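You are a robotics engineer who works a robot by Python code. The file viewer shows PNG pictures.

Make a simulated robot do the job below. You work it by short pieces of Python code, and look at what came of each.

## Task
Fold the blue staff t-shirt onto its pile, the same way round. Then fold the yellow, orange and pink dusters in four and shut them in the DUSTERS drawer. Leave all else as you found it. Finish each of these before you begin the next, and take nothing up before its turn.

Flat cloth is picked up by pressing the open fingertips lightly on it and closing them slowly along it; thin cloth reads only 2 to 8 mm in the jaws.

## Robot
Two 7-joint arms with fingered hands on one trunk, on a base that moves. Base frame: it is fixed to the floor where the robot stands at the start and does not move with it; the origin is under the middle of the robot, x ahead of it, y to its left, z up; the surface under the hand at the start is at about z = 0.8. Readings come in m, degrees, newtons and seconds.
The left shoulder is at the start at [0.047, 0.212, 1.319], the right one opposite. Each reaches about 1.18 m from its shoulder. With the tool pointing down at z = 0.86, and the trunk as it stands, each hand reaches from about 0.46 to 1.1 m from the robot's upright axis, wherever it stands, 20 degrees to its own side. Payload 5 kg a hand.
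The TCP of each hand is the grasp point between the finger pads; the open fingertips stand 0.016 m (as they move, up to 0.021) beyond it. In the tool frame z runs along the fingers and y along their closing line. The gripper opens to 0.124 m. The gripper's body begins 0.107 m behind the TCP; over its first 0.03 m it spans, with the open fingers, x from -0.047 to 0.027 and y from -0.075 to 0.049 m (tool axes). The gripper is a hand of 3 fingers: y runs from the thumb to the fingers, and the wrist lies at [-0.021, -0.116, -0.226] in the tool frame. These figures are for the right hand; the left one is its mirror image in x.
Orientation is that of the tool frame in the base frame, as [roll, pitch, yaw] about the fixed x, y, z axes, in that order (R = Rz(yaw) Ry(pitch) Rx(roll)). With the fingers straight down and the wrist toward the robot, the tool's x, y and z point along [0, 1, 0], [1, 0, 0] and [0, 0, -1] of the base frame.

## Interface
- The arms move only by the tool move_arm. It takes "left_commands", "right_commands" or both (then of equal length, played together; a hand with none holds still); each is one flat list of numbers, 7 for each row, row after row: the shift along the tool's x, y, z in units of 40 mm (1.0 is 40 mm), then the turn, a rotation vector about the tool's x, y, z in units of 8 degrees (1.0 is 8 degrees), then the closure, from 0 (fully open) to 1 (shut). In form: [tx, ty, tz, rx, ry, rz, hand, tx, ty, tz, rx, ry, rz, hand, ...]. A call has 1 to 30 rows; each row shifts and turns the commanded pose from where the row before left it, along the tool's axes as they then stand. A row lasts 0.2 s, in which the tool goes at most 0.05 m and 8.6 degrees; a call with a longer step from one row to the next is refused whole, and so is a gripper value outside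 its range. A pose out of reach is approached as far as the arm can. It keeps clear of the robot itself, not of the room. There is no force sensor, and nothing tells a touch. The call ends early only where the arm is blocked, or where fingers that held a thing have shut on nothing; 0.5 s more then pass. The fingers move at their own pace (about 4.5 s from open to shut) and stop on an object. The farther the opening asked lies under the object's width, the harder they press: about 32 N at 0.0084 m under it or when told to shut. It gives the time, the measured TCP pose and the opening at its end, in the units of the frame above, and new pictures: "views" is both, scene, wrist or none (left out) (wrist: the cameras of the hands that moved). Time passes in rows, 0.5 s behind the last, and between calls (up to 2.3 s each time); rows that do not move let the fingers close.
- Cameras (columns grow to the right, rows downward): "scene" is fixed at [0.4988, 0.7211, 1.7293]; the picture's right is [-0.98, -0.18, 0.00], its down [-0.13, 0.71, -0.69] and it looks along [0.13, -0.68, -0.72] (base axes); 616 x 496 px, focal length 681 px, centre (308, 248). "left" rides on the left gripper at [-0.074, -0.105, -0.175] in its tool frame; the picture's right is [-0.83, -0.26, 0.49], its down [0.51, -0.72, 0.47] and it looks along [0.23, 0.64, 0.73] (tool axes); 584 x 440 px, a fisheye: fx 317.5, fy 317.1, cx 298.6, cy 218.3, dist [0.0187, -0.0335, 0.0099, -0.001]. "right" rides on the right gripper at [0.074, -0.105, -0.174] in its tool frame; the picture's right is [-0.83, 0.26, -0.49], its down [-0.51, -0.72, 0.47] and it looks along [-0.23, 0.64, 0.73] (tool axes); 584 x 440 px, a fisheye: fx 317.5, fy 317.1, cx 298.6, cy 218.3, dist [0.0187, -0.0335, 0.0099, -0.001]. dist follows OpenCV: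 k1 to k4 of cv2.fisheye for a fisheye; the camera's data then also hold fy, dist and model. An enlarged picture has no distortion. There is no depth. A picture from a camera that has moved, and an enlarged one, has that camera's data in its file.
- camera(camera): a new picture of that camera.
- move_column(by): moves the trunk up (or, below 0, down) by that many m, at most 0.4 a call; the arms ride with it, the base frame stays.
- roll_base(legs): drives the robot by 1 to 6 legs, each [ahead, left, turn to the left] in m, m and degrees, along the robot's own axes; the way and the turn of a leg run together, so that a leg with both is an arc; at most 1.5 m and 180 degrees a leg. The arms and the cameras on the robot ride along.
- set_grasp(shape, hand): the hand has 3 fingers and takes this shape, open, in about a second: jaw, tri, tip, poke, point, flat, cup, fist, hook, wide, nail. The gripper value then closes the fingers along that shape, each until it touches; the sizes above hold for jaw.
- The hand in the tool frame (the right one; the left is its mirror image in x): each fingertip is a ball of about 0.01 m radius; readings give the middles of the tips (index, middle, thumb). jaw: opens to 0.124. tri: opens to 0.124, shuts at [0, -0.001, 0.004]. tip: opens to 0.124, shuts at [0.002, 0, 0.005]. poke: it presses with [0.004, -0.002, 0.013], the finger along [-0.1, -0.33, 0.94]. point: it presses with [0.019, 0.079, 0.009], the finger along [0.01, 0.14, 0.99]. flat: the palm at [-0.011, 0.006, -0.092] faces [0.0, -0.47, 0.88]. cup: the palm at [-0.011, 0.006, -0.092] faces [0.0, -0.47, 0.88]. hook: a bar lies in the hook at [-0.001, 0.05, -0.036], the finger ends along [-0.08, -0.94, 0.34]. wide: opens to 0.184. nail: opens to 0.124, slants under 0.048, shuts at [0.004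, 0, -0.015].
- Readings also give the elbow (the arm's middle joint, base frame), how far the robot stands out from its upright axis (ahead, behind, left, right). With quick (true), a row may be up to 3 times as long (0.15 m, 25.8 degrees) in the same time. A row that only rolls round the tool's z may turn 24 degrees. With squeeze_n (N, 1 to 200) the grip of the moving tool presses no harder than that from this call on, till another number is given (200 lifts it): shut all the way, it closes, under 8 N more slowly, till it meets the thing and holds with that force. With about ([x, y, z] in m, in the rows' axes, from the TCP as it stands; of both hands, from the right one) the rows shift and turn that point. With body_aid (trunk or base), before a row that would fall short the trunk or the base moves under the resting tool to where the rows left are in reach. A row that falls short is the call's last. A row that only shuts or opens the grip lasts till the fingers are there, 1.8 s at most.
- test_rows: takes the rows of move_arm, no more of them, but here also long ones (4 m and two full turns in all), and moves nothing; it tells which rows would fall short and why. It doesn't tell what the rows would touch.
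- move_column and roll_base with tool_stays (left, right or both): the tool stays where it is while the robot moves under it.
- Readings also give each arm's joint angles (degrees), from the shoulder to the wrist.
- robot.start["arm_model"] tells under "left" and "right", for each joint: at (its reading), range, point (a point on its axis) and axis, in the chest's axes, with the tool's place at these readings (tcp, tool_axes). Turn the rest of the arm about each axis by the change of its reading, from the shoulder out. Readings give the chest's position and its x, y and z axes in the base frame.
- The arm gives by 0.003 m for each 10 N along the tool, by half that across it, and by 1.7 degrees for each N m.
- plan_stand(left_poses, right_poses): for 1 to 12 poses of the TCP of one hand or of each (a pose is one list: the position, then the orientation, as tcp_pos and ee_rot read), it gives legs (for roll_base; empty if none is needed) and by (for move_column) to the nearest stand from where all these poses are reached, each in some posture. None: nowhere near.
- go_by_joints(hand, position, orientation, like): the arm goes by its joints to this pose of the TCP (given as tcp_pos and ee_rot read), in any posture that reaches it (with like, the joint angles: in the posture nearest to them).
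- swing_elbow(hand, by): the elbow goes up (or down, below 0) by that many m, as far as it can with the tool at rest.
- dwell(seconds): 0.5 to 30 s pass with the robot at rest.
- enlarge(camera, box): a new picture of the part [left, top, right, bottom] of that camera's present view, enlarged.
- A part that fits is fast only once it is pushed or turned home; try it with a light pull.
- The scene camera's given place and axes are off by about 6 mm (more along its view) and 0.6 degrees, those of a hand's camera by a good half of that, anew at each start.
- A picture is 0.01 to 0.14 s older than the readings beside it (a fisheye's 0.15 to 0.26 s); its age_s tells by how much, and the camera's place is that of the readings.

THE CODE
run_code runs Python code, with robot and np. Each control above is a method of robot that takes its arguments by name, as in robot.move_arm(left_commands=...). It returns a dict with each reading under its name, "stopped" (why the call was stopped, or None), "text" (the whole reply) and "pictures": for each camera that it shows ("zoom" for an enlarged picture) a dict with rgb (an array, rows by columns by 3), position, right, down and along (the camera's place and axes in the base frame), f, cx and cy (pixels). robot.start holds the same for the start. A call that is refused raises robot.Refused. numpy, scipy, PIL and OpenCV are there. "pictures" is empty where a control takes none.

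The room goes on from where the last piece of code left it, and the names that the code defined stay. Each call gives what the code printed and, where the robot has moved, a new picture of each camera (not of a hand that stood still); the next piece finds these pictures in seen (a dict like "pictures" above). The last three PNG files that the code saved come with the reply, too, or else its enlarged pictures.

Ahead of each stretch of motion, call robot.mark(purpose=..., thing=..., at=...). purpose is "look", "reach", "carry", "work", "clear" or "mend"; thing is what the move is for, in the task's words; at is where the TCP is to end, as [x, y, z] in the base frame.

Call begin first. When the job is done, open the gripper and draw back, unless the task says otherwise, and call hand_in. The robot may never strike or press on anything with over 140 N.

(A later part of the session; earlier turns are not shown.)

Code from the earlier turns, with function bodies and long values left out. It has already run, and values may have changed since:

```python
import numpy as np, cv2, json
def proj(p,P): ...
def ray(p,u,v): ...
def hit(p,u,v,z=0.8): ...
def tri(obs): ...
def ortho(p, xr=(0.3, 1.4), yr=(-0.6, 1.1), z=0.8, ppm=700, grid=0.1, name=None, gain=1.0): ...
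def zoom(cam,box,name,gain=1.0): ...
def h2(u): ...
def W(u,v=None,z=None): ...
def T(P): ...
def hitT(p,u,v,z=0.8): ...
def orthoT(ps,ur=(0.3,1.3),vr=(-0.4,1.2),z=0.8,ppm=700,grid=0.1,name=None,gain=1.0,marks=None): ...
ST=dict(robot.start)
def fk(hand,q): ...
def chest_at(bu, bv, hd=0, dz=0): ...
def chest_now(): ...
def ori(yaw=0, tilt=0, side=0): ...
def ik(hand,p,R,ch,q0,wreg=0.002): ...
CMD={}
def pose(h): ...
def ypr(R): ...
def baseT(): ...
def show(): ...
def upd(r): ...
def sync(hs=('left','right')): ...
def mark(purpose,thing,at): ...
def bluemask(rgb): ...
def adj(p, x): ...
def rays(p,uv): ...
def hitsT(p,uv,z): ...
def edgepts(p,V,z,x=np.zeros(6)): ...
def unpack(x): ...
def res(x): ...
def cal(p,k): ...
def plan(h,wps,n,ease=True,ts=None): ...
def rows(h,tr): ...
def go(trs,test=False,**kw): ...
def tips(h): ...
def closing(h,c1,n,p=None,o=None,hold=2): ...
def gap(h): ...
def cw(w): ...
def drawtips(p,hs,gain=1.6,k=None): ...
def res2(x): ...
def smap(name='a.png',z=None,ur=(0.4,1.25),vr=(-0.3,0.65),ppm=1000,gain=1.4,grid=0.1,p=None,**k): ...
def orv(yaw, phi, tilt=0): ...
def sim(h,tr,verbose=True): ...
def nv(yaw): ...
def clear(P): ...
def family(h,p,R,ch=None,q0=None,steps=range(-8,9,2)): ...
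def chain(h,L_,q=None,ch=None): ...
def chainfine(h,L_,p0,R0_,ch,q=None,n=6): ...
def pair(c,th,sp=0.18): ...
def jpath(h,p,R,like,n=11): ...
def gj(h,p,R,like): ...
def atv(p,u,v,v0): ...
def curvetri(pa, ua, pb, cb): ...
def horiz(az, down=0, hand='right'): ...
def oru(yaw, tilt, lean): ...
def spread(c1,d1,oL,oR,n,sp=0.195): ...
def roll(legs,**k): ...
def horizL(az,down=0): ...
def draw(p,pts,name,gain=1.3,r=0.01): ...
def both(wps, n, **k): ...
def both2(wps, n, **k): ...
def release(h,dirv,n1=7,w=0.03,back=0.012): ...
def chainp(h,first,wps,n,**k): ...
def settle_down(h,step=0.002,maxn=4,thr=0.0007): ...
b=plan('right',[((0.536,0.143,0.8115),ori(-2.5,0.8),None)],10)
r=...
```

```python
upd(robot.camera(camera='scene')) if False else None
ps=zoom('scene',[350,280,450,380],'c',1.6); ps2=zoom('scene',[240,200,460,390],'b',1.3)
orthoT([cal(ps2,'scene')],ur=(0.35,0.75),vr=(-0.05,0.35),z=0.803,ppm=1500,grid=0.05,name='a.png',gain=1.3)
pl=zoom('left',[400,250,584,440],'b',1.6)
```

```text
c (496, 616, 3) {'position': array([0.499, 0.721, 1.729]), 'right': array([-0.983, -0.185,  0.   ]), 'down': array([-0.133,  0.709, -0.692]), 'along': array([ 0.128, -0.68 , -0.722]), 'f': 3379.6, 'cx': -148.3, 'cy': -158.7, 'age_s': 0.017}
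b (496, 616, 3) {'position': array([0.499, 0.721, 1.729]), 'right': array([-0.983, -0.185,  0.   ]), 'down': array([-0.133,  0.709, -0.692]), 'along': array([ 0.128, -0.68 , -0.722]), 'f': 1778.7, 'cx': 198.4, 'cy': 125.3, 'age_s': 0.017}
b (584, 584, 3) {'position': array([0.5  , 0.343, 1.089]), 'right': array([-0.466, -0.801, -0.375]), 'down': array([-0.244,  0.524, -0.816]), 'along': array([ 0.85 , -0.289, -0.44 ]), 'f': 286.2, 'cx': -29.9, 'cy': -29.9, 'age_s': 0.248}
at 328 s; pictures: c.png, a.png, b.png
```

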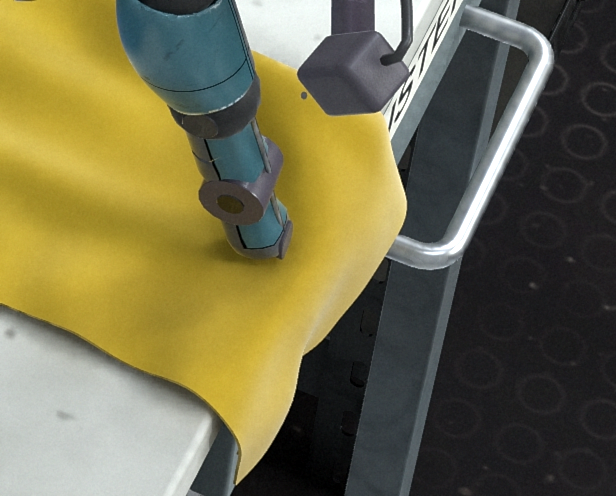

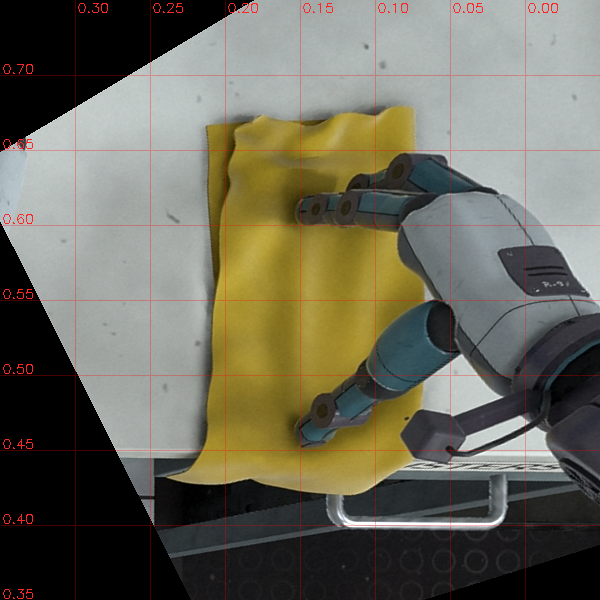

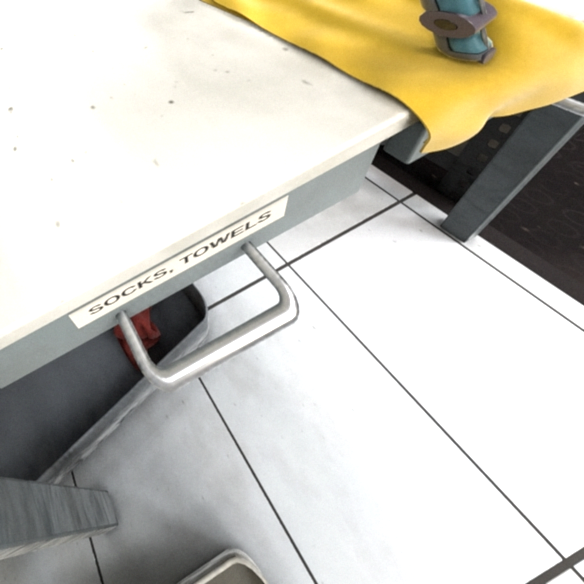

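```python
ps3=zoom('scene',[320,350,440,496],'c',1.8); pl2=zoom('left',[530,270,584,350],'a',1.5)
L=cal(pl,'left'); S=cal(ps,'scene')
X,e=tri([(L,422,152),(S,236,486)]); print('corner',T(X),np.round(e,4))
print('edge',hitT(L,0,350,0.80),hitT(L,400,108,0.80),hitT(S,215,420,0.80))
```

```text
c (496, 616, 3) {'position': array([0.499, 0.721, 1.729]), 'right': array([-0.983, -0.185,  0.   ]), 'down': array([-0.133,  0.709, -0.692]), 'along': array([ 0.128, -0.68 , -0.722]), 'f': 2314.8, 'cx': 63.4, 'cy': -346.5, 'age_s': 0.017}
a (584, 584, 3) {'position': array([0.5  , 0.343, 1.089]), 'right': array([-0.466, -0.801, -0.375]), 'down': array([-0.244,  0.524, -0.816]), 'along': array([ 0.85 , -0.289, -0.44 ]), 'f': 1168.1, 'cx': -1052.9, 'cy': -204.0, 'age_s': 0.248}
corner [0.439 0.231 0.787] [0.004 0.004]
edge [0.455 0.546 0.8  ] [0.462 0.217 0.8  ] [0.448 0.218 0.8  ]
at 328 s; pictures: c.png, a.png
```

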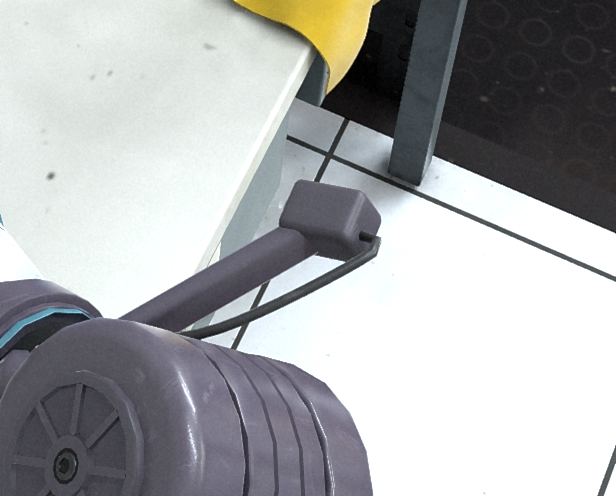

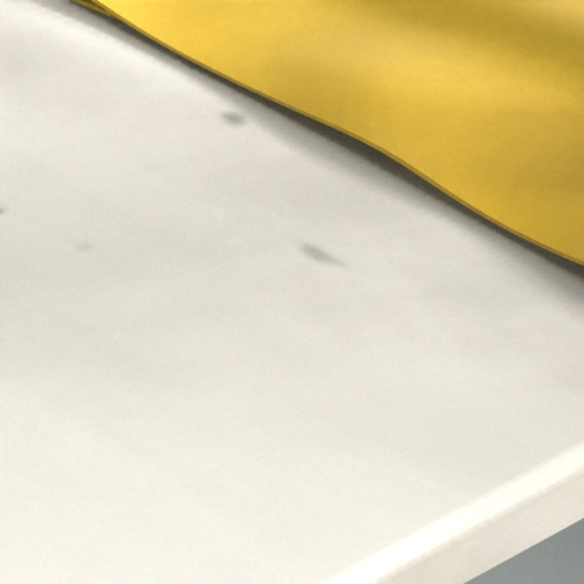

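```python
o=ori(5,60)
tr=plan('right',[((0.533,0.143,0.85),ori(0,3),cw(0.05)),((0.43,0.14,0.872),ori(2,32),None),((0.37,0.135,0.81),o,None)],20)
r=go({'right':tr},test=True)
if 'short' not in r['text']:
    mark('reach','yellow duster',(0.425,0.14,0.80))
    go({'right':tr}); show(); print(np.round(tips('right'),3))
    pr=zoom('right',[100,170,400,440],'a',1.4); ps=zoom('scene',[350,280,450,380],'c',1.6)
```

```text
right ik worst 0.0001 end q [ 18.  37. -67. 117. -88. -68. 102.] elbow [-0.026 -0.316  0.918] wrist [0.12  0.092 0.822] clear: table 0.232 side table 0.488 rack 0.301 max v 0.126
right max step 0.019 4.1
every row is in reach
right fingertips at the last pose, as now bent (base frame): [[0.434, 0.029, 0.87], [0.431, 0.005, 0.87], [0.362, 0.034, 0.747]]
t 332.9 stopped None base [-0.097  0.159  1.6  ] chest z 1.3242
left: T[0.5609, 0.4798, 0.9606] ori[ -6.8  23.9 -12.9] w=0.0302 elbow[0.025 0.828 1.195] q=[48.0, 74.6, -49.5, 120.3, 23.4, -27.6, 65.4] dev(mm)[ 0.9 -0.2  0.6] [-0.1  0.   0.2]
right: T[0.3709, 0.1354, 0.8104] ori[ 4.8 59.8  0.2] w=0.0493 elbow[-0.022 -0.316  0.918] q=[18.7, 37.4, -67.6, 117.4, -87.2, -68.4, 101.2] dev(mm)[0.9 0.4 0.4] [0.1 0.2 0. ]
[[0.391 0.146 0.838]
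 [0.393 0.122 0.838]
 [0.356 0.134 0.778]]
a (584, 584, 3) {'position': array([0.209, 0.139, 0.806]), 'right': array([-0.447, -0.759,  0.473]), 'down': array([-0.054, -0.506, -0.861]), 'along': array([ 0.893, -0.41 ,  0.185]), 'f': 443.7, 'cx': 406.0, 'cy': 104.1, 'age_s': 0.233}
c (496, 616, 3) {'position': array([0.499, 0.721, 1.729]), 'right': array([-0.983, -0.185,  0.   ]), 'down': array([-0.133,  0.709, -0.692]), 'along': array([ 0.128, -0.68 , -0.722]), 'f': 3379.6, 'cx': -148.3, 'cy': -158.7, 'age_s': 0.04}
at 333 s; pictures: scene, right, a.png, c.png
```

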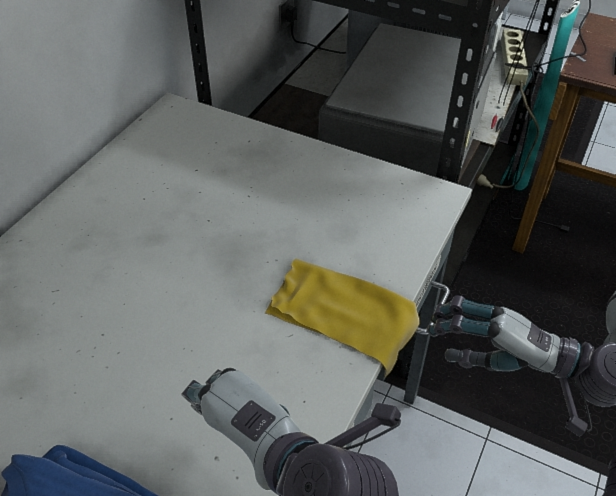

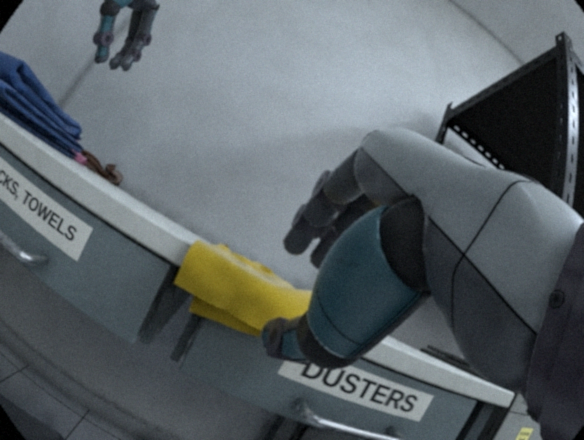

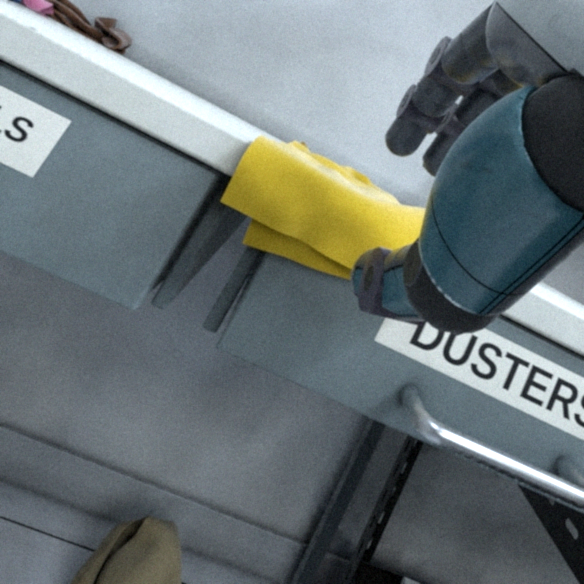

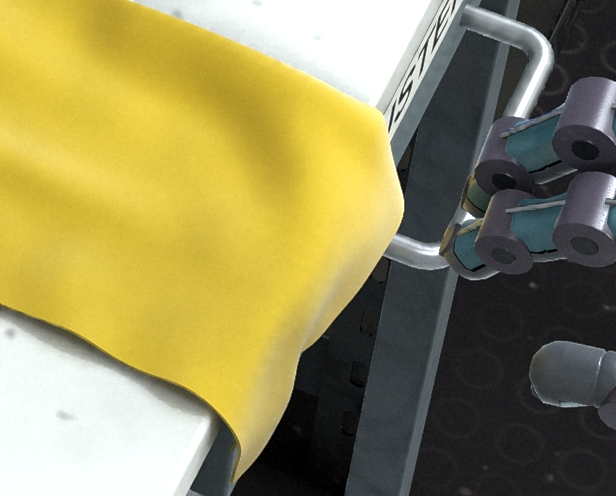

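```python
R_=cal(pr,'right'); S=cal(ps,'scene'); L=cal(pl,'left')
X,e=tri([(R_,221,201),(S,236,486)]); print('top corner',T(X),np.round(e,4))
X,e=tri([(R_,430,432),(S,452,258)]); print('bar left corner',T(X),np.round(e,4))
pr2=zoom('right',[240,330,450,440],'b',1.5); R2=cal(pr2,'right')
def atu(p,a,b,u):
    o=T(np.array(p['position'])); d=T(ray(p,a,b)); return (o+d*(u-o[0])/d[0]).round(4)
for n,uv in (('edge top',(150,95)),('edge bot',(140,133)),('drawer L bottom corner',(135,308)),('drawer R bot-left',(220,345)),('lower corner',(244,243)),('lower mid',(350,278)),('top mid',(350,265)),('mount',(410,395))):
    print(n,atu(R_,*uv,0.445),atu(R_,*uv,0.435))
X,e=tri([(R_,135,308),(L,352,203)]); print('left drawer bottom right corner',T(X),np.round(e,4))
pr3=zoom('right',[160,230,300,350],'a',1.5)
```

```text
top corner [0.439 0.213 0.758] [0.001 0.001]
bar left corner [0.413 0.049 0.704] [0.002 0.002]
b (584, 584, 3) {'position': array([0.209, 0.139, 0.806]), 'right': array([-0.447, -0.759,  0.473]), 'down': array([-0.054, -0.506, -0.861]), 'along': array([ 0.893, -0.41 ,  0.185]), 'f': 677.6, 'cx': 152.1, 'cy': -149.7, 'age_s': 0.233}
edge top [0.445 0.28  0.791] [0.435 0.277 0.792]
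edge bot [0.445 0.273 0.77 ] [0.435 0.27  0.771]
drawer L bottom corner [0.445 0.225 0.686] [0.435 0.223 0.69 ]
drawer R bot-left [0.445 0.173 0.686] [0.435 0.174 0.69 ]
lower corner [0.445 0.191 0.741] [0.435 0.191 0.744]
lower mid [0.445 0.124 0.75 ] [0.435 0.126 0.752]
top mid [0.445 0.128 0.757] [0.435 0.13  0.759]
mount [0.445 0.055 0.704] [0.435 0.06  0.708]
left drawer bottom right corner [0.46  0.23  0.676] [0.004 0.004]
a (584, 584, 3) {'position': array([0.209, 0.139, 0.806]), 'right': array([-0.447, -0.759,  0.473]), 'down': array([-0.054, -0.506, -0.861]), 'along': array([ 0.893, -0.41 ,  0.185]), 'f': 1166.1, 'cx': 578.6, 'cy': -5.1, 'age_s': 0.233}
at 333 s; pictures: b.png, a.png
```

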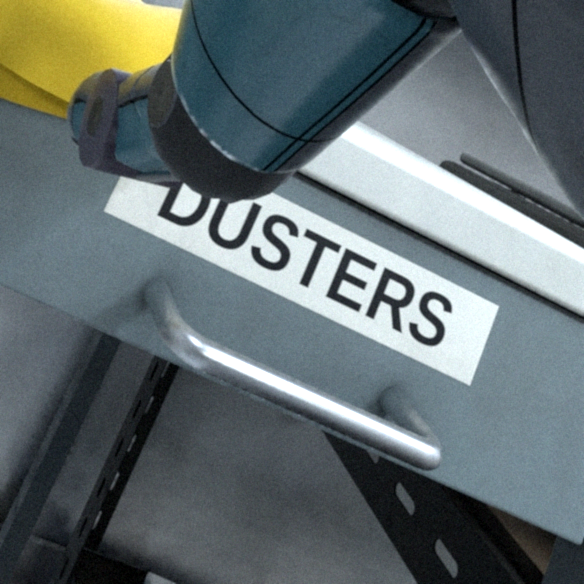

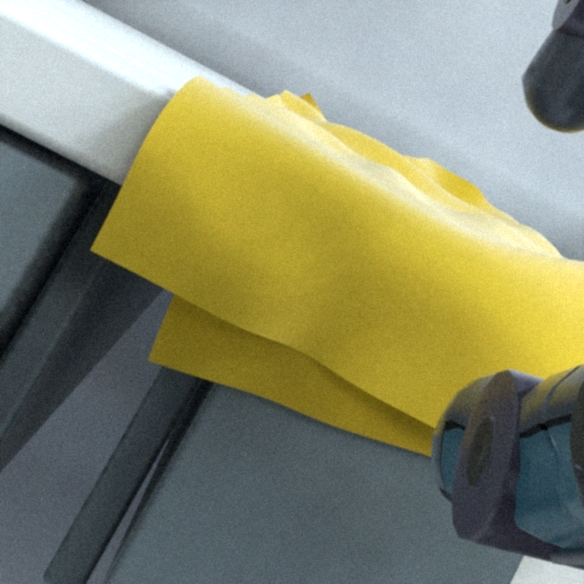

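```python
ps4=zoom('scene',[405,255,465,345],'c',2.0); S4=cal(ps4,'scene')
X,e=tri([(R2,393,402),(S,465,17)]); print('right mount',T(X),np.round(e,4))
X,e=tri([(R2,432,457),(S,545,52)]); print('bar right corner',T(X),np.round(e,4))
X,e=tri([(R2,190,350),(S,452,258)]); print('bar left corner',T(X),np.round(e,4))
pr4=zoom('right',[20,150,220,370],'b',1.5)
```

```text
c (496, 616, 3) {'position': array([0.499, 0.721, 1.729]), 'right': array([-0.983, -0.185,  0.   ]), 'down': array([-0.133,  0.709, -0.692]), 'along': array([ 0.128, -0.68 , -0.722]), 'f': 3755.1, 'cx': -391.9, 'cy': -38.6, 'age_s': 0.04}
right mount [ 0.449 -0.068  0.703] [0.001 0.001]
bar right corner [ 0.415 -0.063  0.704] [0.001 0.001]
bar left corner [0.413 0.049 0.704] [0.001 0.001]
b (584, 584, 3) {'position': array([0.209, 0.139, 0.806]), 'right': array([-0.447, -0.759,  0.473]), 'down': array([-0.054, -0.506, -0.861]), 'along': array([ 0.893, -0.41 ,  0.185]), 'f': 516.7, 'cx': 714.9, 'cy': 175.4, 'age_s': 0.233}
at 333 s; pictures: c.png, b.png
```

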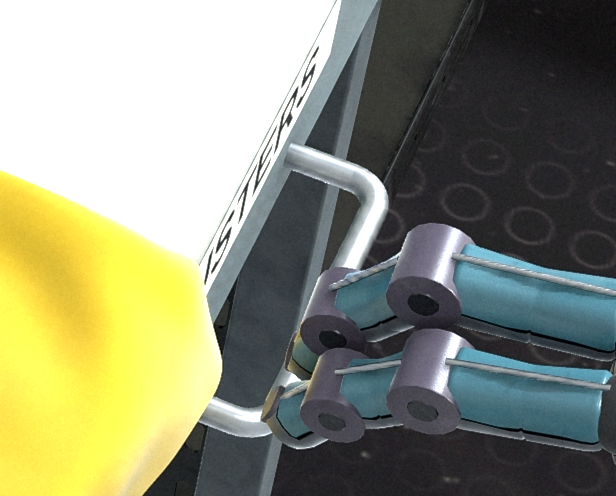

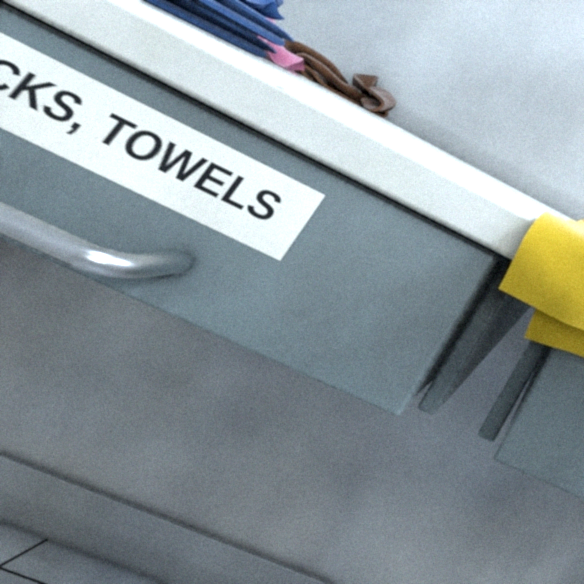

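```python
o=ori(-20,1.0)
Pl=np.array([0.565,0.145,0.8150])
tr=plan('left',[((0.57,0.28,0.91),ori(-18,8),cw(0.085)),(Pl+[0,0.005,0.035],o,None),(Pl,o,None)],18)
r=go({'left':tr},test=True)
if 'short' not in r['text']:
    mark('reach','yellow duster',Pl)
    go({'left':tr}); show(); print(np.round(tips('left'),4))
```

```text
left ik worst 0.0001 end q [ 64.  31. -70. 106.  24. -69.  49.] elbow [0.249 0.595 1.023] wrist [0.46  0.206 1.038] clear: table 0.237 side table 0.223 rack 0.512 max v 0.824
left max step 0.031 2.9
every row is in reach
left fingertips at the last pose, as now bent (base frame): [[0.6, -0.038, 0.811], [0.614, -0.019, 0.811], [0.563, -0.002, 0.811]]
t 337.0 stopped None base [-0.097  0.159  1.6  ] chest z 1.3242
left: T[0.5661, 0.1443, 0.8161] ori[-20.1   1.    0.2] w=0.0851 elbow[0.252 0.594 1.025] q=[64.3, 30.6, -70.0, 106.3, 24.3, -68.6, 49.6] dev(mm)[ 1.1 -0.7  1.1] [ 0.2 -0.1 -0.1]
right: T[0.3707, 0.1353, 0.8105] ori[ 4.7 59.8  0.2] w=0.0493 elbow[-0.023 -0.317  0.918] q=[18.7, 37.4, -67.6, 117.5, -87.2, -68.4, 101.2] dev(mm)[0.7 0.3 0.5] [ 0.1  0.2 -0.1]
[[0.612 0.119 0.812]
 [0.621 0.142 0.811]
 [0.515 0.162 0.811]]
at 337 s; pictures: scene, left
```

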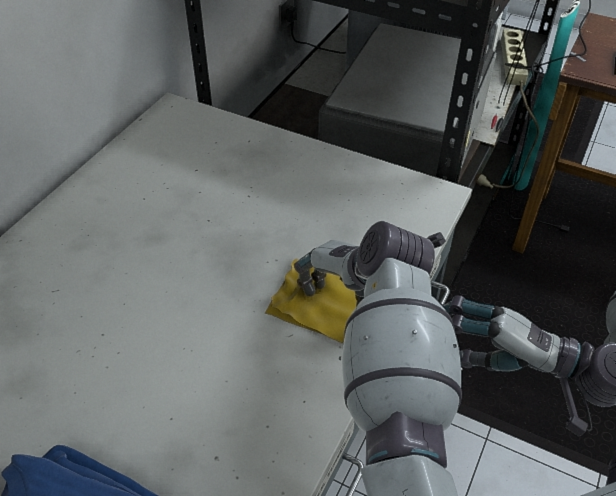

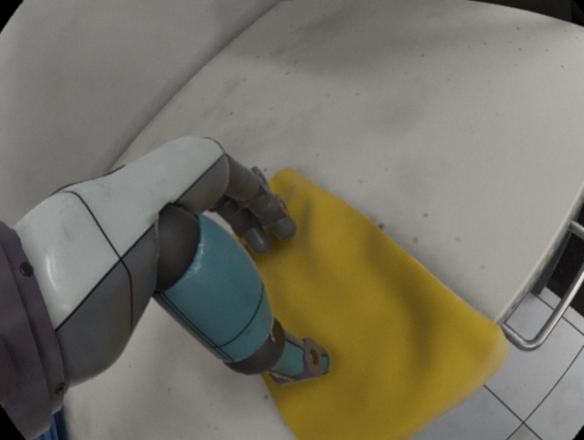

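```python
tr=plan('left',[(Pl-[0,0,0.003],None,None)],2)
tr=chainp('left',tr,[(Pl+[0.03,0,-0.003],None,None)],6)
mark('work','yellow duster',tr[-1][0])
go({'left':tr}); show()
pr=zoom('right',[150,210,330,360],'a',1.5); pl=zoom('left',[240,240,560,440],'b',1.4)
```

```text
t 339.0 stopped None base [-0.097  0.159  1.6  ] chest z 1.3246
left: T[0.5948, 0.1439, 0.8154] ori[-20.1   0.5   0.1] w=0.0775 elbow[0.265 0.585 1.033] q=[66.2, 29.2, -70.0, 101.7, 26.8, -66.8, 47.7] dev(mm)[-0.2 -1.1  3.4] [ 0.3  0.4 -0.1]
right: T[0.3699, 0.1355, 0.8104] ori[ 4.7 59.8  0.2] w=0.0493 elbow[-0.023 -0.317  0.918] q=[18.6, 37.4, -67.6, 117.4, -87.2, -68.4, 101.2] dev(mm)[-0.1  0.5  0.4] [ 0.1  0.2 -0.1]
a (584, 584, 3) {'position': array([0.208, 0.139, 0.806]), 'right': array([-0.447, -0.759,  0.474]), 'down': array([-0.054, -0.506, -0.861]), 'along': array([ 0.893, -0.41 ,  0.185]), 'f': 897.2, 'cx': 488.4, 'cy': 71.2, 'age_s': 0.219}
b (584, 584, 3) {'position': array([ 0.482, -0.023,  0.989]), 'right': array([-0.696, -0.52 , -0.495]), 'down': array([-0.283,  0.832, -0.477]), 'along': array([ 0.66 , -0.192, -0.726]), 'f': 345.3, 'cx': 77.4, 'cy': 64.8, 'age_s': 0.222}
at 339 s; pictures: scene, left, a.png, b.png
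```

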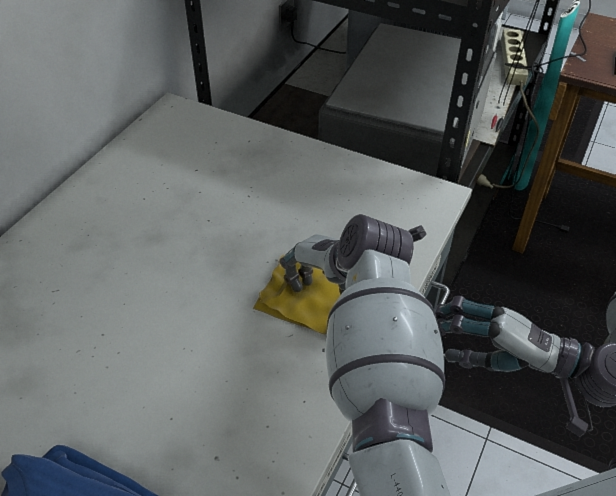

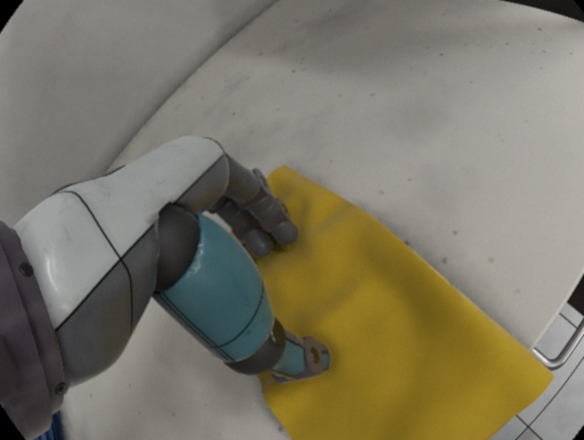

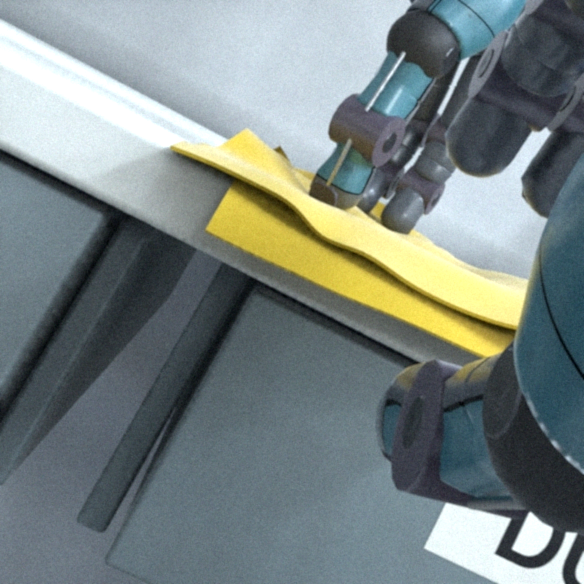

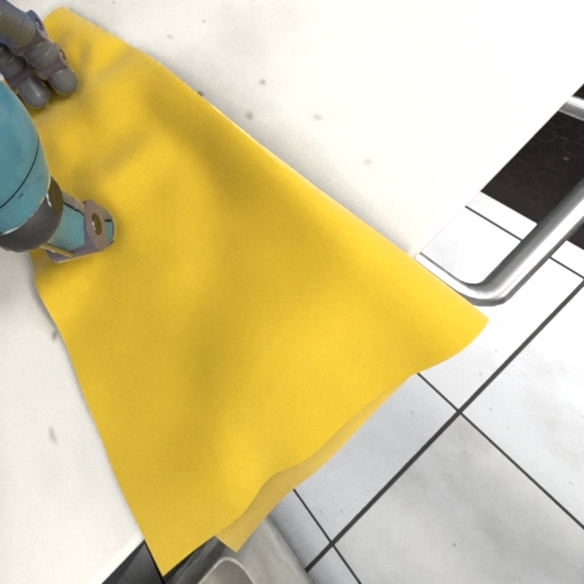

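```python
R_=cal(pr,'right'); L=cal(pl,'left')
X,e=tri([(L,165,577),(R_,172,148)]); print('top corner',T(X),np.round(e,4))
X,e=tri([(L,236,551),(R_,207,230)]); print('low corner',T(X),np.round(e,4))
lowL=[(236,551),(270,512),(300,483),(330,458),(390,397),(420,372),(455,355),(488,320)]
topL=[(165,577),(215,537),(245,510),(265,478),(300,463),(350,420),(400,385),(420,372)]
for uv in [(270,262),(340,295),(410,325),(480,356)]: print('low',curvetri(R_,uv,L,lowL))
for uv in [(260,187),(320,232),(370,255),(430,293),(515,327)]: print('top',curvetri(R_,uv,L,topL))
print('table edge',hitT(L,140,528,0.80),hitT(L,418,255,0.80),hitT(L,560,105,0.80), 'fold corner',hitT(L,488,320,0.795))
```

```text
top corner [0.445 0.218 0.794] [0. 0.]
low corner [0.435 0.197 0.779] [0. 0.]
low (array([0.435, 0.176, 0.779]), np.float64(0.0))
low (array([0.434, 0.153, 0.78 ]), np.float64(0.0001))
low (array([0.434, 0.13 , 0.781]), np.float64(0.0002))
low (array([0.433, 0.107, 0.783]), np.float64(0.0))
top (array([0.443, 0.189, 0.796]), np.float64(0.0001))
top (array([0.443, 0.167, 0.793]), np.float64(0.0001))
top (array([0.44 , 0.15 , 0.794]), np.float64(0.0))
top (array([0.438, 0.129, 0.792]), np.float64(0.0001))
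top (array([0.435, 0.101, 0.795]), np.float64(0.0001))
table edge [0.458 0.216 0.8  ] [0.454 0.069 0.8  ] [ 0.454 -0.008  0.8  ] fold corner [0.432 0.072 0.795]
at 339 s; pictures: none, as the robot has not moved
```

```python
def tcp_for_thumb(h,th,o):
    return np.array(th)-o@np.array(ST[h+'_fingertips'][2])
o=ori(3,70)
Pt=tcp_for_thumb('right',(0.431,0.142,0.760),o)
tr=plan('right',[(Pt+[-0.03,0,0.001],o,None),(Pt,o,None)],10)
r=go({'right':tr},test=True)
if 'short' not in r['text']:
    mark('reach','yellow duster',Pt)
    go({'right':tr}); show(); print(np.round(tips('right'),4))
    pr=zoom('right',[170,220,370,400],'a',1.5); pl=zoom('left',[330,320,560,440],'b',1.4)
    draw(cal(pl,'left'),[(t,(0,255,0)) for t in tips('right')],'b.png',1.4)
```

```text
right ik worst 0.0001 end q [ 24.  32. -67. 104. -96. -70. 112.] elbow [ 0.018 -0.277  0.899] wrist [0.19  0.108 0.763] clear: table 0.25 side table 0.472 rack 0.438 max v 0.108
right max step 0.009 2.0
every row is in reach
right fingertips at the last pose, as now bent (base frame): [[0.481, 0.02, 0.825], [0.476, -0.003, 0.825], [0.454, 0.018, 0.76]]
t 341.6 stopped None base [-0.097  0.159  1.6  ] chest z 1.3243
left: T[0.5952, 0.1437, 0.8153] ori[-20.    0.6   0.1] w=0.0752 elbow[0.265 0.585 1.033] q=[66.2, 29.2, -70.0, 101.8, 26.7, -66.8, 47.7] dev(mm)[ 0.2 -1.3  3.3] [0.2 0.3 0. ]
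right: T[0.4404, 0.1423, 0.7946] ori[ 3.4 70.  -0.3] w=0.0493 elbow[ 0.019 -0.277  0.899] q=[24.5, 32.2, -67.2, 104.1, -96.2, -70.5, 111.5] dev(mm)[ 0.4 -0.3  0.2] [-0.1 -0.   0.1]
[[0.456 0.152 0.825]
 [0.457 0.128 0.825]
 [0.431 0.142 0.76 ]]
a (584, 584, 3) {'position': array([0.285, 0.131, 0.754]), 'right': array([-0.547, -0.726,  0.416]), 'down': array([ 0.079, -0.54 , -0.838]), 'along': array([ 0.833, -0.426,  0.352]), 'f': 785.5, 'cx': 381.7, 'cy': 19.5, 'age_s': 0.23}
b (584, 584, 3) {'position': array([ 0.482, -0.023,  0.989]), 'right': array([-0.695, -0.521, -0.495]), 'down': array([-0.282,  0.832, -0.478]), 'along': array([ 0.661, -0.192, -0.725]), 'f': 428.1, 'cx': -44.2, 'cy': -46.1, 'age_s': 0.233}
at 342 s; pictures: scene, right, a.png, b.png
```

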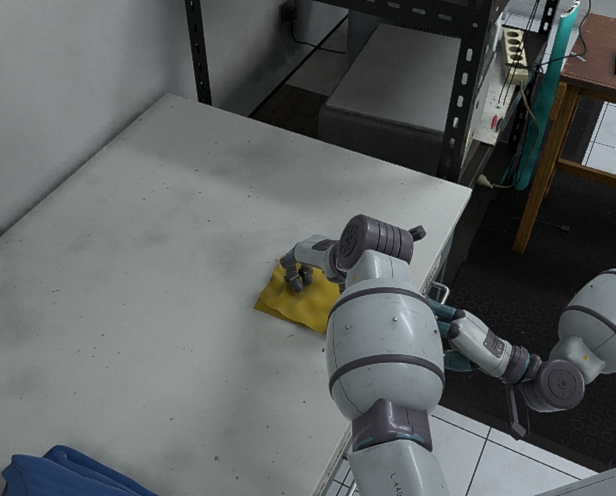

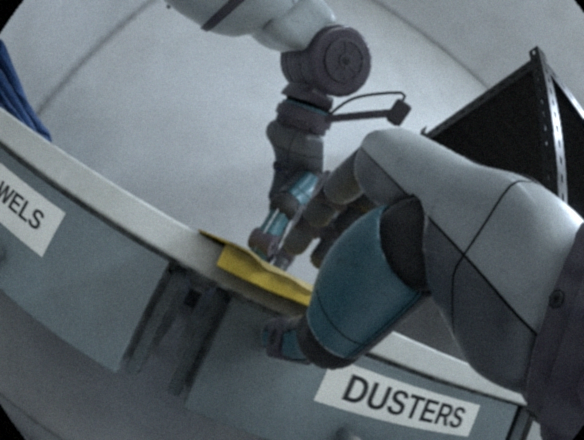

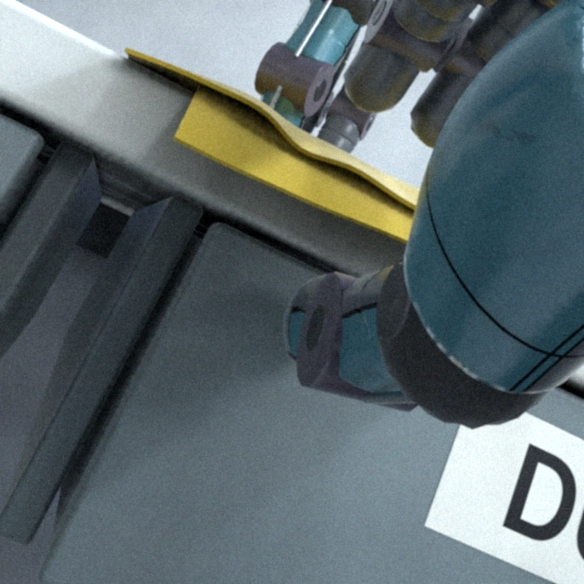

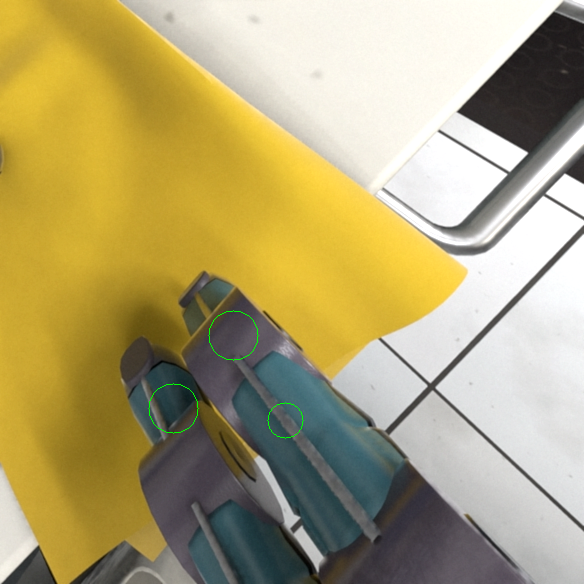

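```python
Pt2=tcp_for_thumb('right',(0.431,0.142,0.784),o)
go({'right':plan('right',[(Pt2,o,None)],6)}); show(); print(np.round(tips('right'),4),ST['right_fingertips'])
pr=zoom('right',[200,240,360,390],'a',1.6); pl=zoom('left',[330,320,560,440],'b',1.4)
```

```text
t 343.1 stopped None base [-0.097  0.159  1.6  ] chest z 1.3243
left: T[0.5951, 0.1437, 0.8153] ori[-20.    0.6   0.1] w=0.0751 elbow[0.265 0.585 1.033] q=[66.2, 29.2, -70.0, 101.8, 26.7, -66.7, 47.7] dev(mm)[ 0.1 -1.3  3.3] [0.2 0.3 0. ]
right: T[0.4405, 0.1425, 0.8188] ori[ 3.4 70.  -0.3] w=0.0493 elbow[ 0.018 -0.284  0.902] q=[24.3, 33.0, -66.3, 107.6, -94.8, -69.5, 108.6] dev(mm)[ 0.4 -0.   0.4] [-0.1 -0.   0.1]
[[0.456 0.152 0.85 ]
 [0.457 0.128 0.85 ]
 [0.431 0.142 0.784]] [[0.0086, 0.0345, 0.0046], [-0.0157, 0.0344, 0.0044], [-0.0001, -0.0354, 0.0032]]
a (584, 584, 3) {'position': array([0.285, 0.131, 0.778]), 'right': array([-0.547, -0.726,  0.416]), 'down': array([ 0.078, -0.54 , -0.838]), 'along': array([ 0.834, -0.426,  0.352]), 'f': 1017.3, 'cx': 362.9, 'cy': -59.8, 'age_s': 0.243}
b (584, 584, 3) {'position': array([ 0.482, -0.023,  0.989]), 'right': array([-0.695, -0.521, -0.495]), 'down': array([-0.282,  0.831, -0.478]), 'along': array([ 0.661, -0.193, -0.725]), 'f': 428.1, 'cx': -44.2, 'cy': -46.1, 'age_s': 0.247}
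at 343 s; pictures: scene, right, a.png, b.png
```

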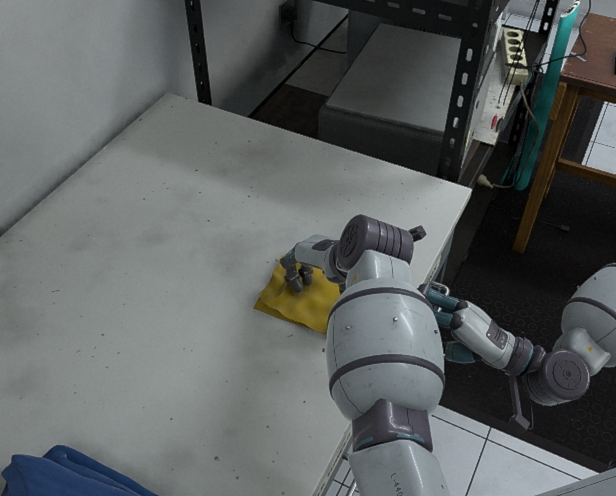

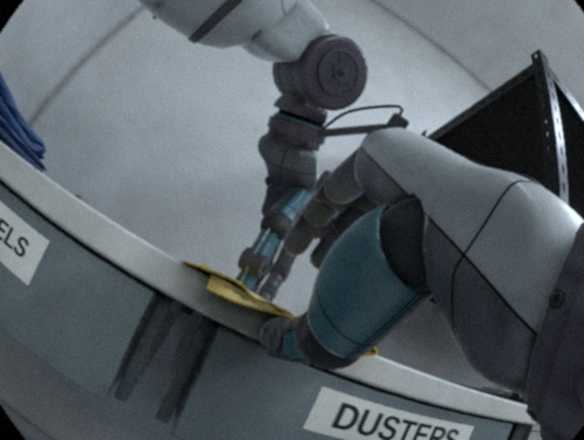

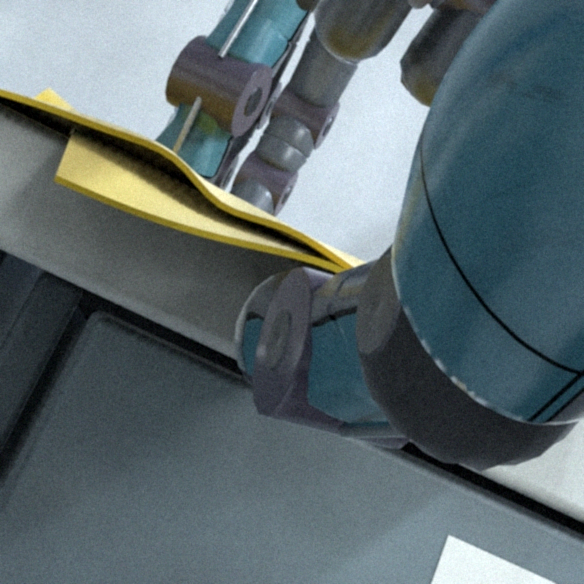

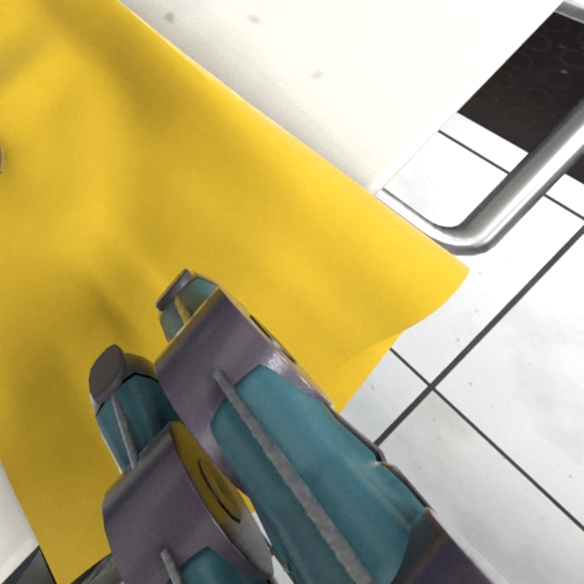

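```python
tr=plan('left',[(CMD['left'][0]+[-0.021,0,0.0008],None,None)],7)
mark('work','yellow duster',tr[-1][0])
go({'left':tr}); show()
pr=zoom('right',[190,230,370,390],'a',1.6); pl=zoom('left',[300,300,560,440],'b',1.4)
```

```text
t 345.0 stopped None base [-0.097  0.159  1.6  ] chest z 1.3244
left: T[0.5754, 0.1442, 0.8149] ori[-20.1   0.8   0.2] w=0.0846 elbow[0.256 0.591 1.028] q=[64.9, 30.1, -70.0, 104.8, 25.2, -68.0, 48.9] dev(mm)[ 1.4 -0.8  2.1] [ 0.3  0.1 -0.1]
right: T[0.4408, 0.1426, 0.8186] ori[ 3.4 70.1 -0.3] w=0.0493 elbow[ 0.018 -0.284  0.902] q=[24.3, 33.0, -66.3, 107.6, -94.9, -69.5, 108.6] dev(mm)[0.7 0.  0.2] [-0.1 -0.1  0.1]
a (584, 584, 3) {'position': array([0.285, 0.131, 0.778]), 'right': array([-0.547, -0.726,  0.416]), 'down': array([ 0.079, -0.54 , -0.838]), 'along': array([ 0.833, -0.426,  0.352]), 'f': 897.8, 'cx': 356.0, 'cy': -6.6, 'age_s': 0.238}
b (584, 584, 3) {'position': array([ 0.462, -0.017,  0.989]), 'right': array([-0.694, -0.52 , -0.498]), 'down': array([-0.28 ,  0.832, -0.479]), 'along': array([ 0.664, -0.194, -0.723]), 'f': 399.4, 'cx': -2.0, 'cy': -9.5, 'age_s': 0.242}
at 345 s; pictures: scene, left, a.png, b.png
```

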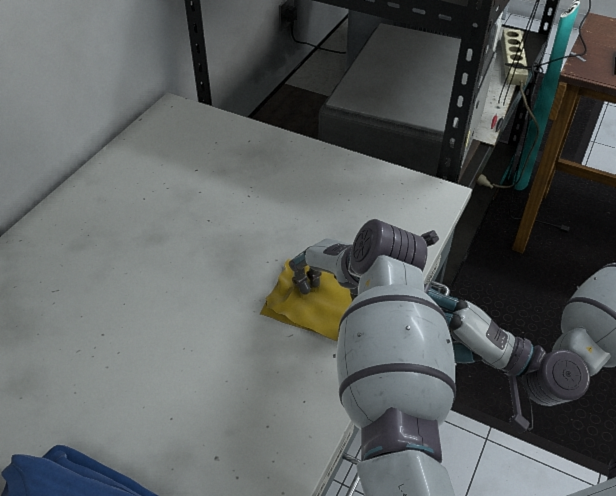

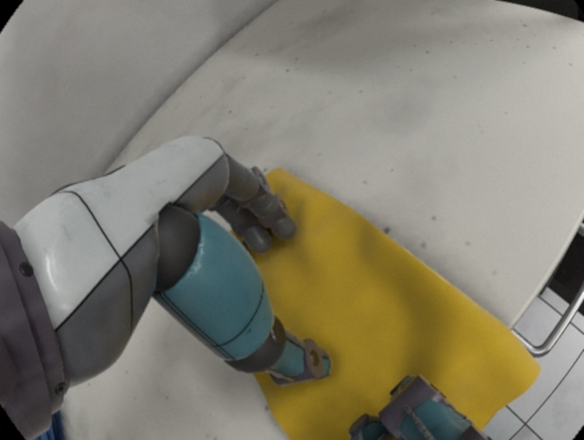

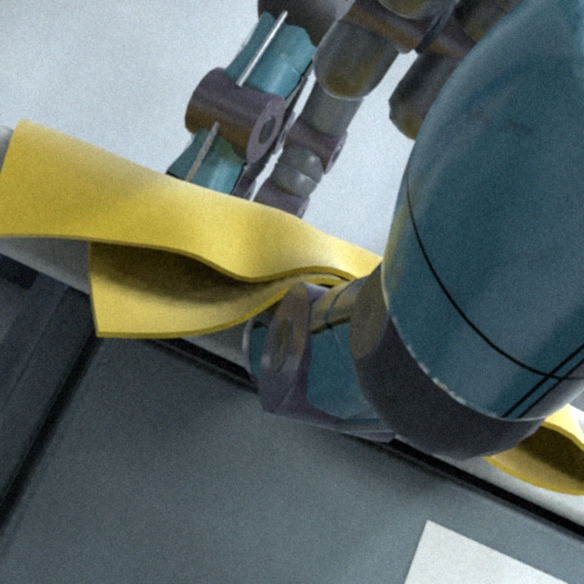

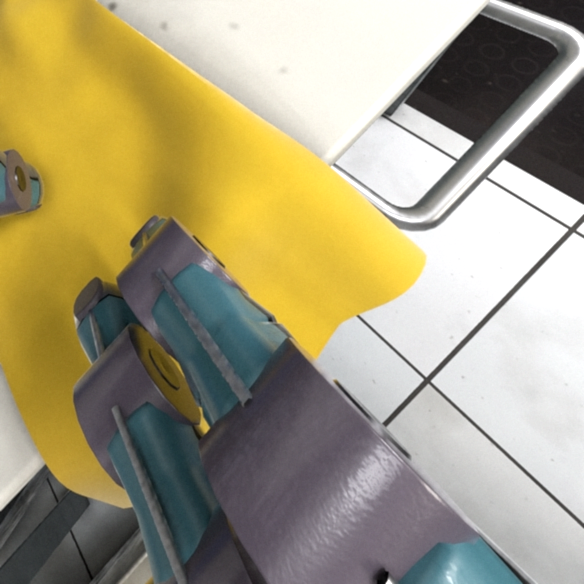

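```python
Pg=np.array([0.4315,0.142,0.806])
mark('reach','yellow duster',Pg)
go({'right':closing('right',1.0,10,p=Pg,hold=3)}); show(); print(gap('right'),ST['right_fingertips'])
pr=zoom('right',[190,230,370,390],'a',1.6); pl=zoom('left',[300,300,560,440],'b',1.4)
```

```text
t 347.9 stopped None base [-0.097  0.159  1.6  ] chest z 1.3245
left: T[0.5748, 0.1444, 0.8154] ori[-20.1   0.7   0.2] w=0.0842 elbow[0.256 0.591 1.028] q=[65.0, 30.1, -70.0, 104.8, 25.3, -68.1, 48.9] dev(mm)[ 0.8 -0.6  2.6] [ 0.3  0.2 -0.1]
right: T[0.4316, 0.1427, 0.8064] ori[ 3.4 70.1 -0.3] w=0.0 elbow[ 0.013 -0.281  0.9  ] q=[23.5, 32.7, -66.8, 106.3, -96.3, -70.3, 109.9] dev(mm)[0.1 0.7 0.4] [-0.1 -0.1  0.1]
[0.018 0.02 ] [[0.0075, 0.0049, 0.0043], [-0.0159, 0.0028, 0.004], [-0.0012, -0.0112, 0.0048]]
a (584, 584, 3) {'position': array([0.276, 0.134, 0.765]), 'right': array([-0.547, -0.726,  0.417]), 'down': array([ 0.079, -0.541, -0.838]), 'along': array([ 0.833, -0.425,  0.353]), 'f': 897.8, 'cx': 356.0, 'cy': -6.6, 'age_s': 0.241}
b (584, 584, 3) {'position': array([ 0.462, -0.017,  0.989]), 'right': array([-0.695, -0.519, -0.497]), 'down': array([-0.28 ,  0.833, -0.478]), 'along': array([ 0.662, -0.193, -0.724]), 'f': 399.4, 'cx': -2.0, 'cy': -9.5, 'age_s': 0.244}
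at 348 s; pictures: scene, right, a.png, b.png
```

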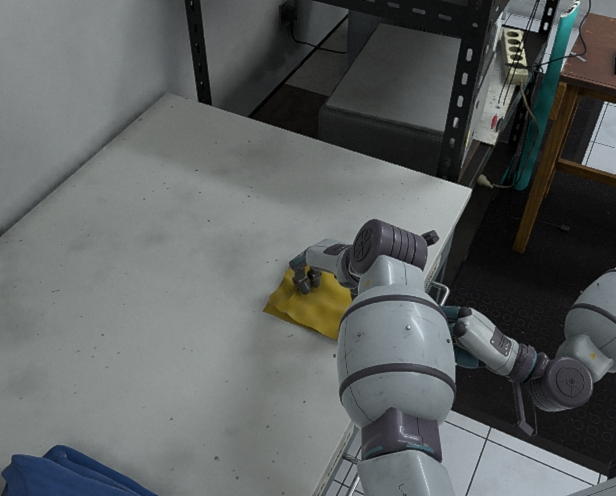

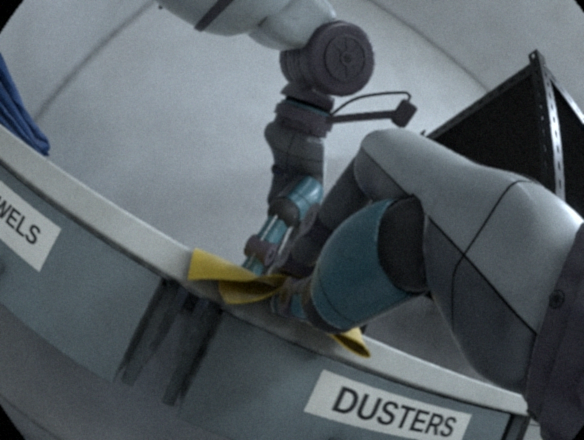

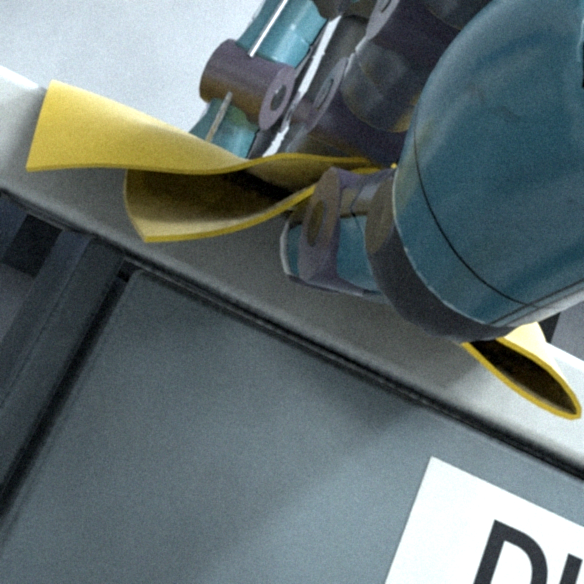

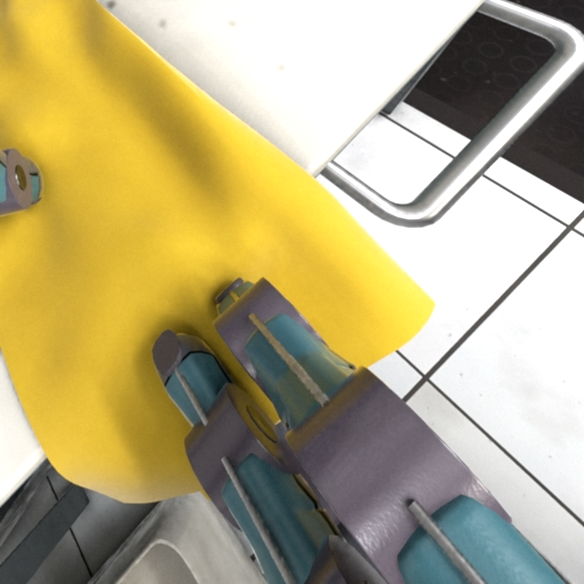

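```python
tl=plan('left',[((0.578,0.15,0.85),None,None),((0.58,0.30,0.92),ori(-25,12),None),((0.57,0.47,0.97),oru(-25,22,-8),None)],18)
hold=[tuple(CMD['right'])]*7
tr=chainp('right',hold,[((0.42,0.142,0.86),ori(2,50),None),((0.398,0.142,0.935),ori(0,22),None)],15)
r=go({'left':tl,'right':tr},test=True)
if 'short' not in r['text']:
    mark('work','yellow duster',tr[-1][0])
    go({'left':tl,'right':tr}); show(); print(gap('right'))
    pr=zoom('right',[100,200,400,440],'a',1.3); ps=zoom('scene',[290,220,470,380],'b',1.4); pl=zoom('left',[380,100,584,400],'c',1.3)
```

```text
left ik worst 0.0002 end q [ 59.  75. -60. 116.  47. -18.  36.] elbow [0.042 0.829 1.214] wrist [0.405 0.592 1.12 ] clear: table 0.246 side table 0.232 rack 0.512 max v 0.829
right ik worst 0.0028 end q [ 31.  28. -53. 141. -24. -93.  55.] elbow [ 0.075 -0.248  0.896] wrist [0.208 0.123 1.099] clear: table 0.259 side table 0.472 rack 0.406 max v 0.123
left max step 0.032 2.3
right max step 0.011 4.1
every row is in reach
left fingertips at the last pose, as now bent (base frame): [[0.711, 0.256, 0.99], [0.727, 0.275, 0.987], [0.641, 0.322, 0.946]]
right fingertips at the last pose, as now bent (base frame): [[0.432, 0.034, 0.931], [0.42, 0.011, 0.932], [0.414, 0.03, 0.925]]
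t 353.3 stopped None base [-0.097  0.159  1.6  ] chest z 1.3249
left: T[0.5708, 0.4698, 0.9713] ori[-22.   25.4  -8. ] w=0.084 elbow[0.042 0.829 1.213] q=[58.5, 75.0, -58.5, 116.1, 47.2, -18.4, 35.2] dev(mm)[ 0.8 -0.2  1.3] [-0.  -0.2 -0.2]
right: T[0.398, 0.1426, 0.9343] ori[-0.2 21.9 -0.1] w=0.0 elbow[ 0.068 -0.244  0.893] q=[29.8, 27.4, -52.2, 141.3, -24.5, -93.0, 53.9] dev(mm)[ 0.   0.6 -0.7] [-0.1  0.1 -0.2]
[0.019 0.02 ]
a (584, 584, 3) {'position': array([0.287, 0.143, 1.056]), 'right': array([-0.173, -0.813,  0.556]), 'down': array([-0.616, -0.352, -0.705]), 'along': array([ 0.769, -0.464, -0.44 ]), 'f': 443.7, 'cx': 406.0, 'cy': 79.6, 'age_s': 0.219}
b (496, 616, 3) {'position': array([0.499, 0.721, 1.729]), 'right': array([-0.983, -0.185,  0.   ]), 'down': array([-0.133,  0.709, -0.692]), 'along': array([ 0.128, -0.68 , -0.722]), 'f': 2112.3, 'cx': 84.8, 'cy': 86.8, 'age_s': 0.026}
c (584, 584, 3) {'position': array([0.511, 0.362, 1.092]), 'right': array([-0.607, -0.657, -0.448]), 'down': array([-0.066,  0.603, -0.795]), 'along': array([ 0.792, -0.453, -0.409]), 'f': 372.8, 'cx': -48.7, 'cy': 212.0, 'age_s': 0.223}
at 353 s; pictures: scene, right, left, a.png, b.png, c.png
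```

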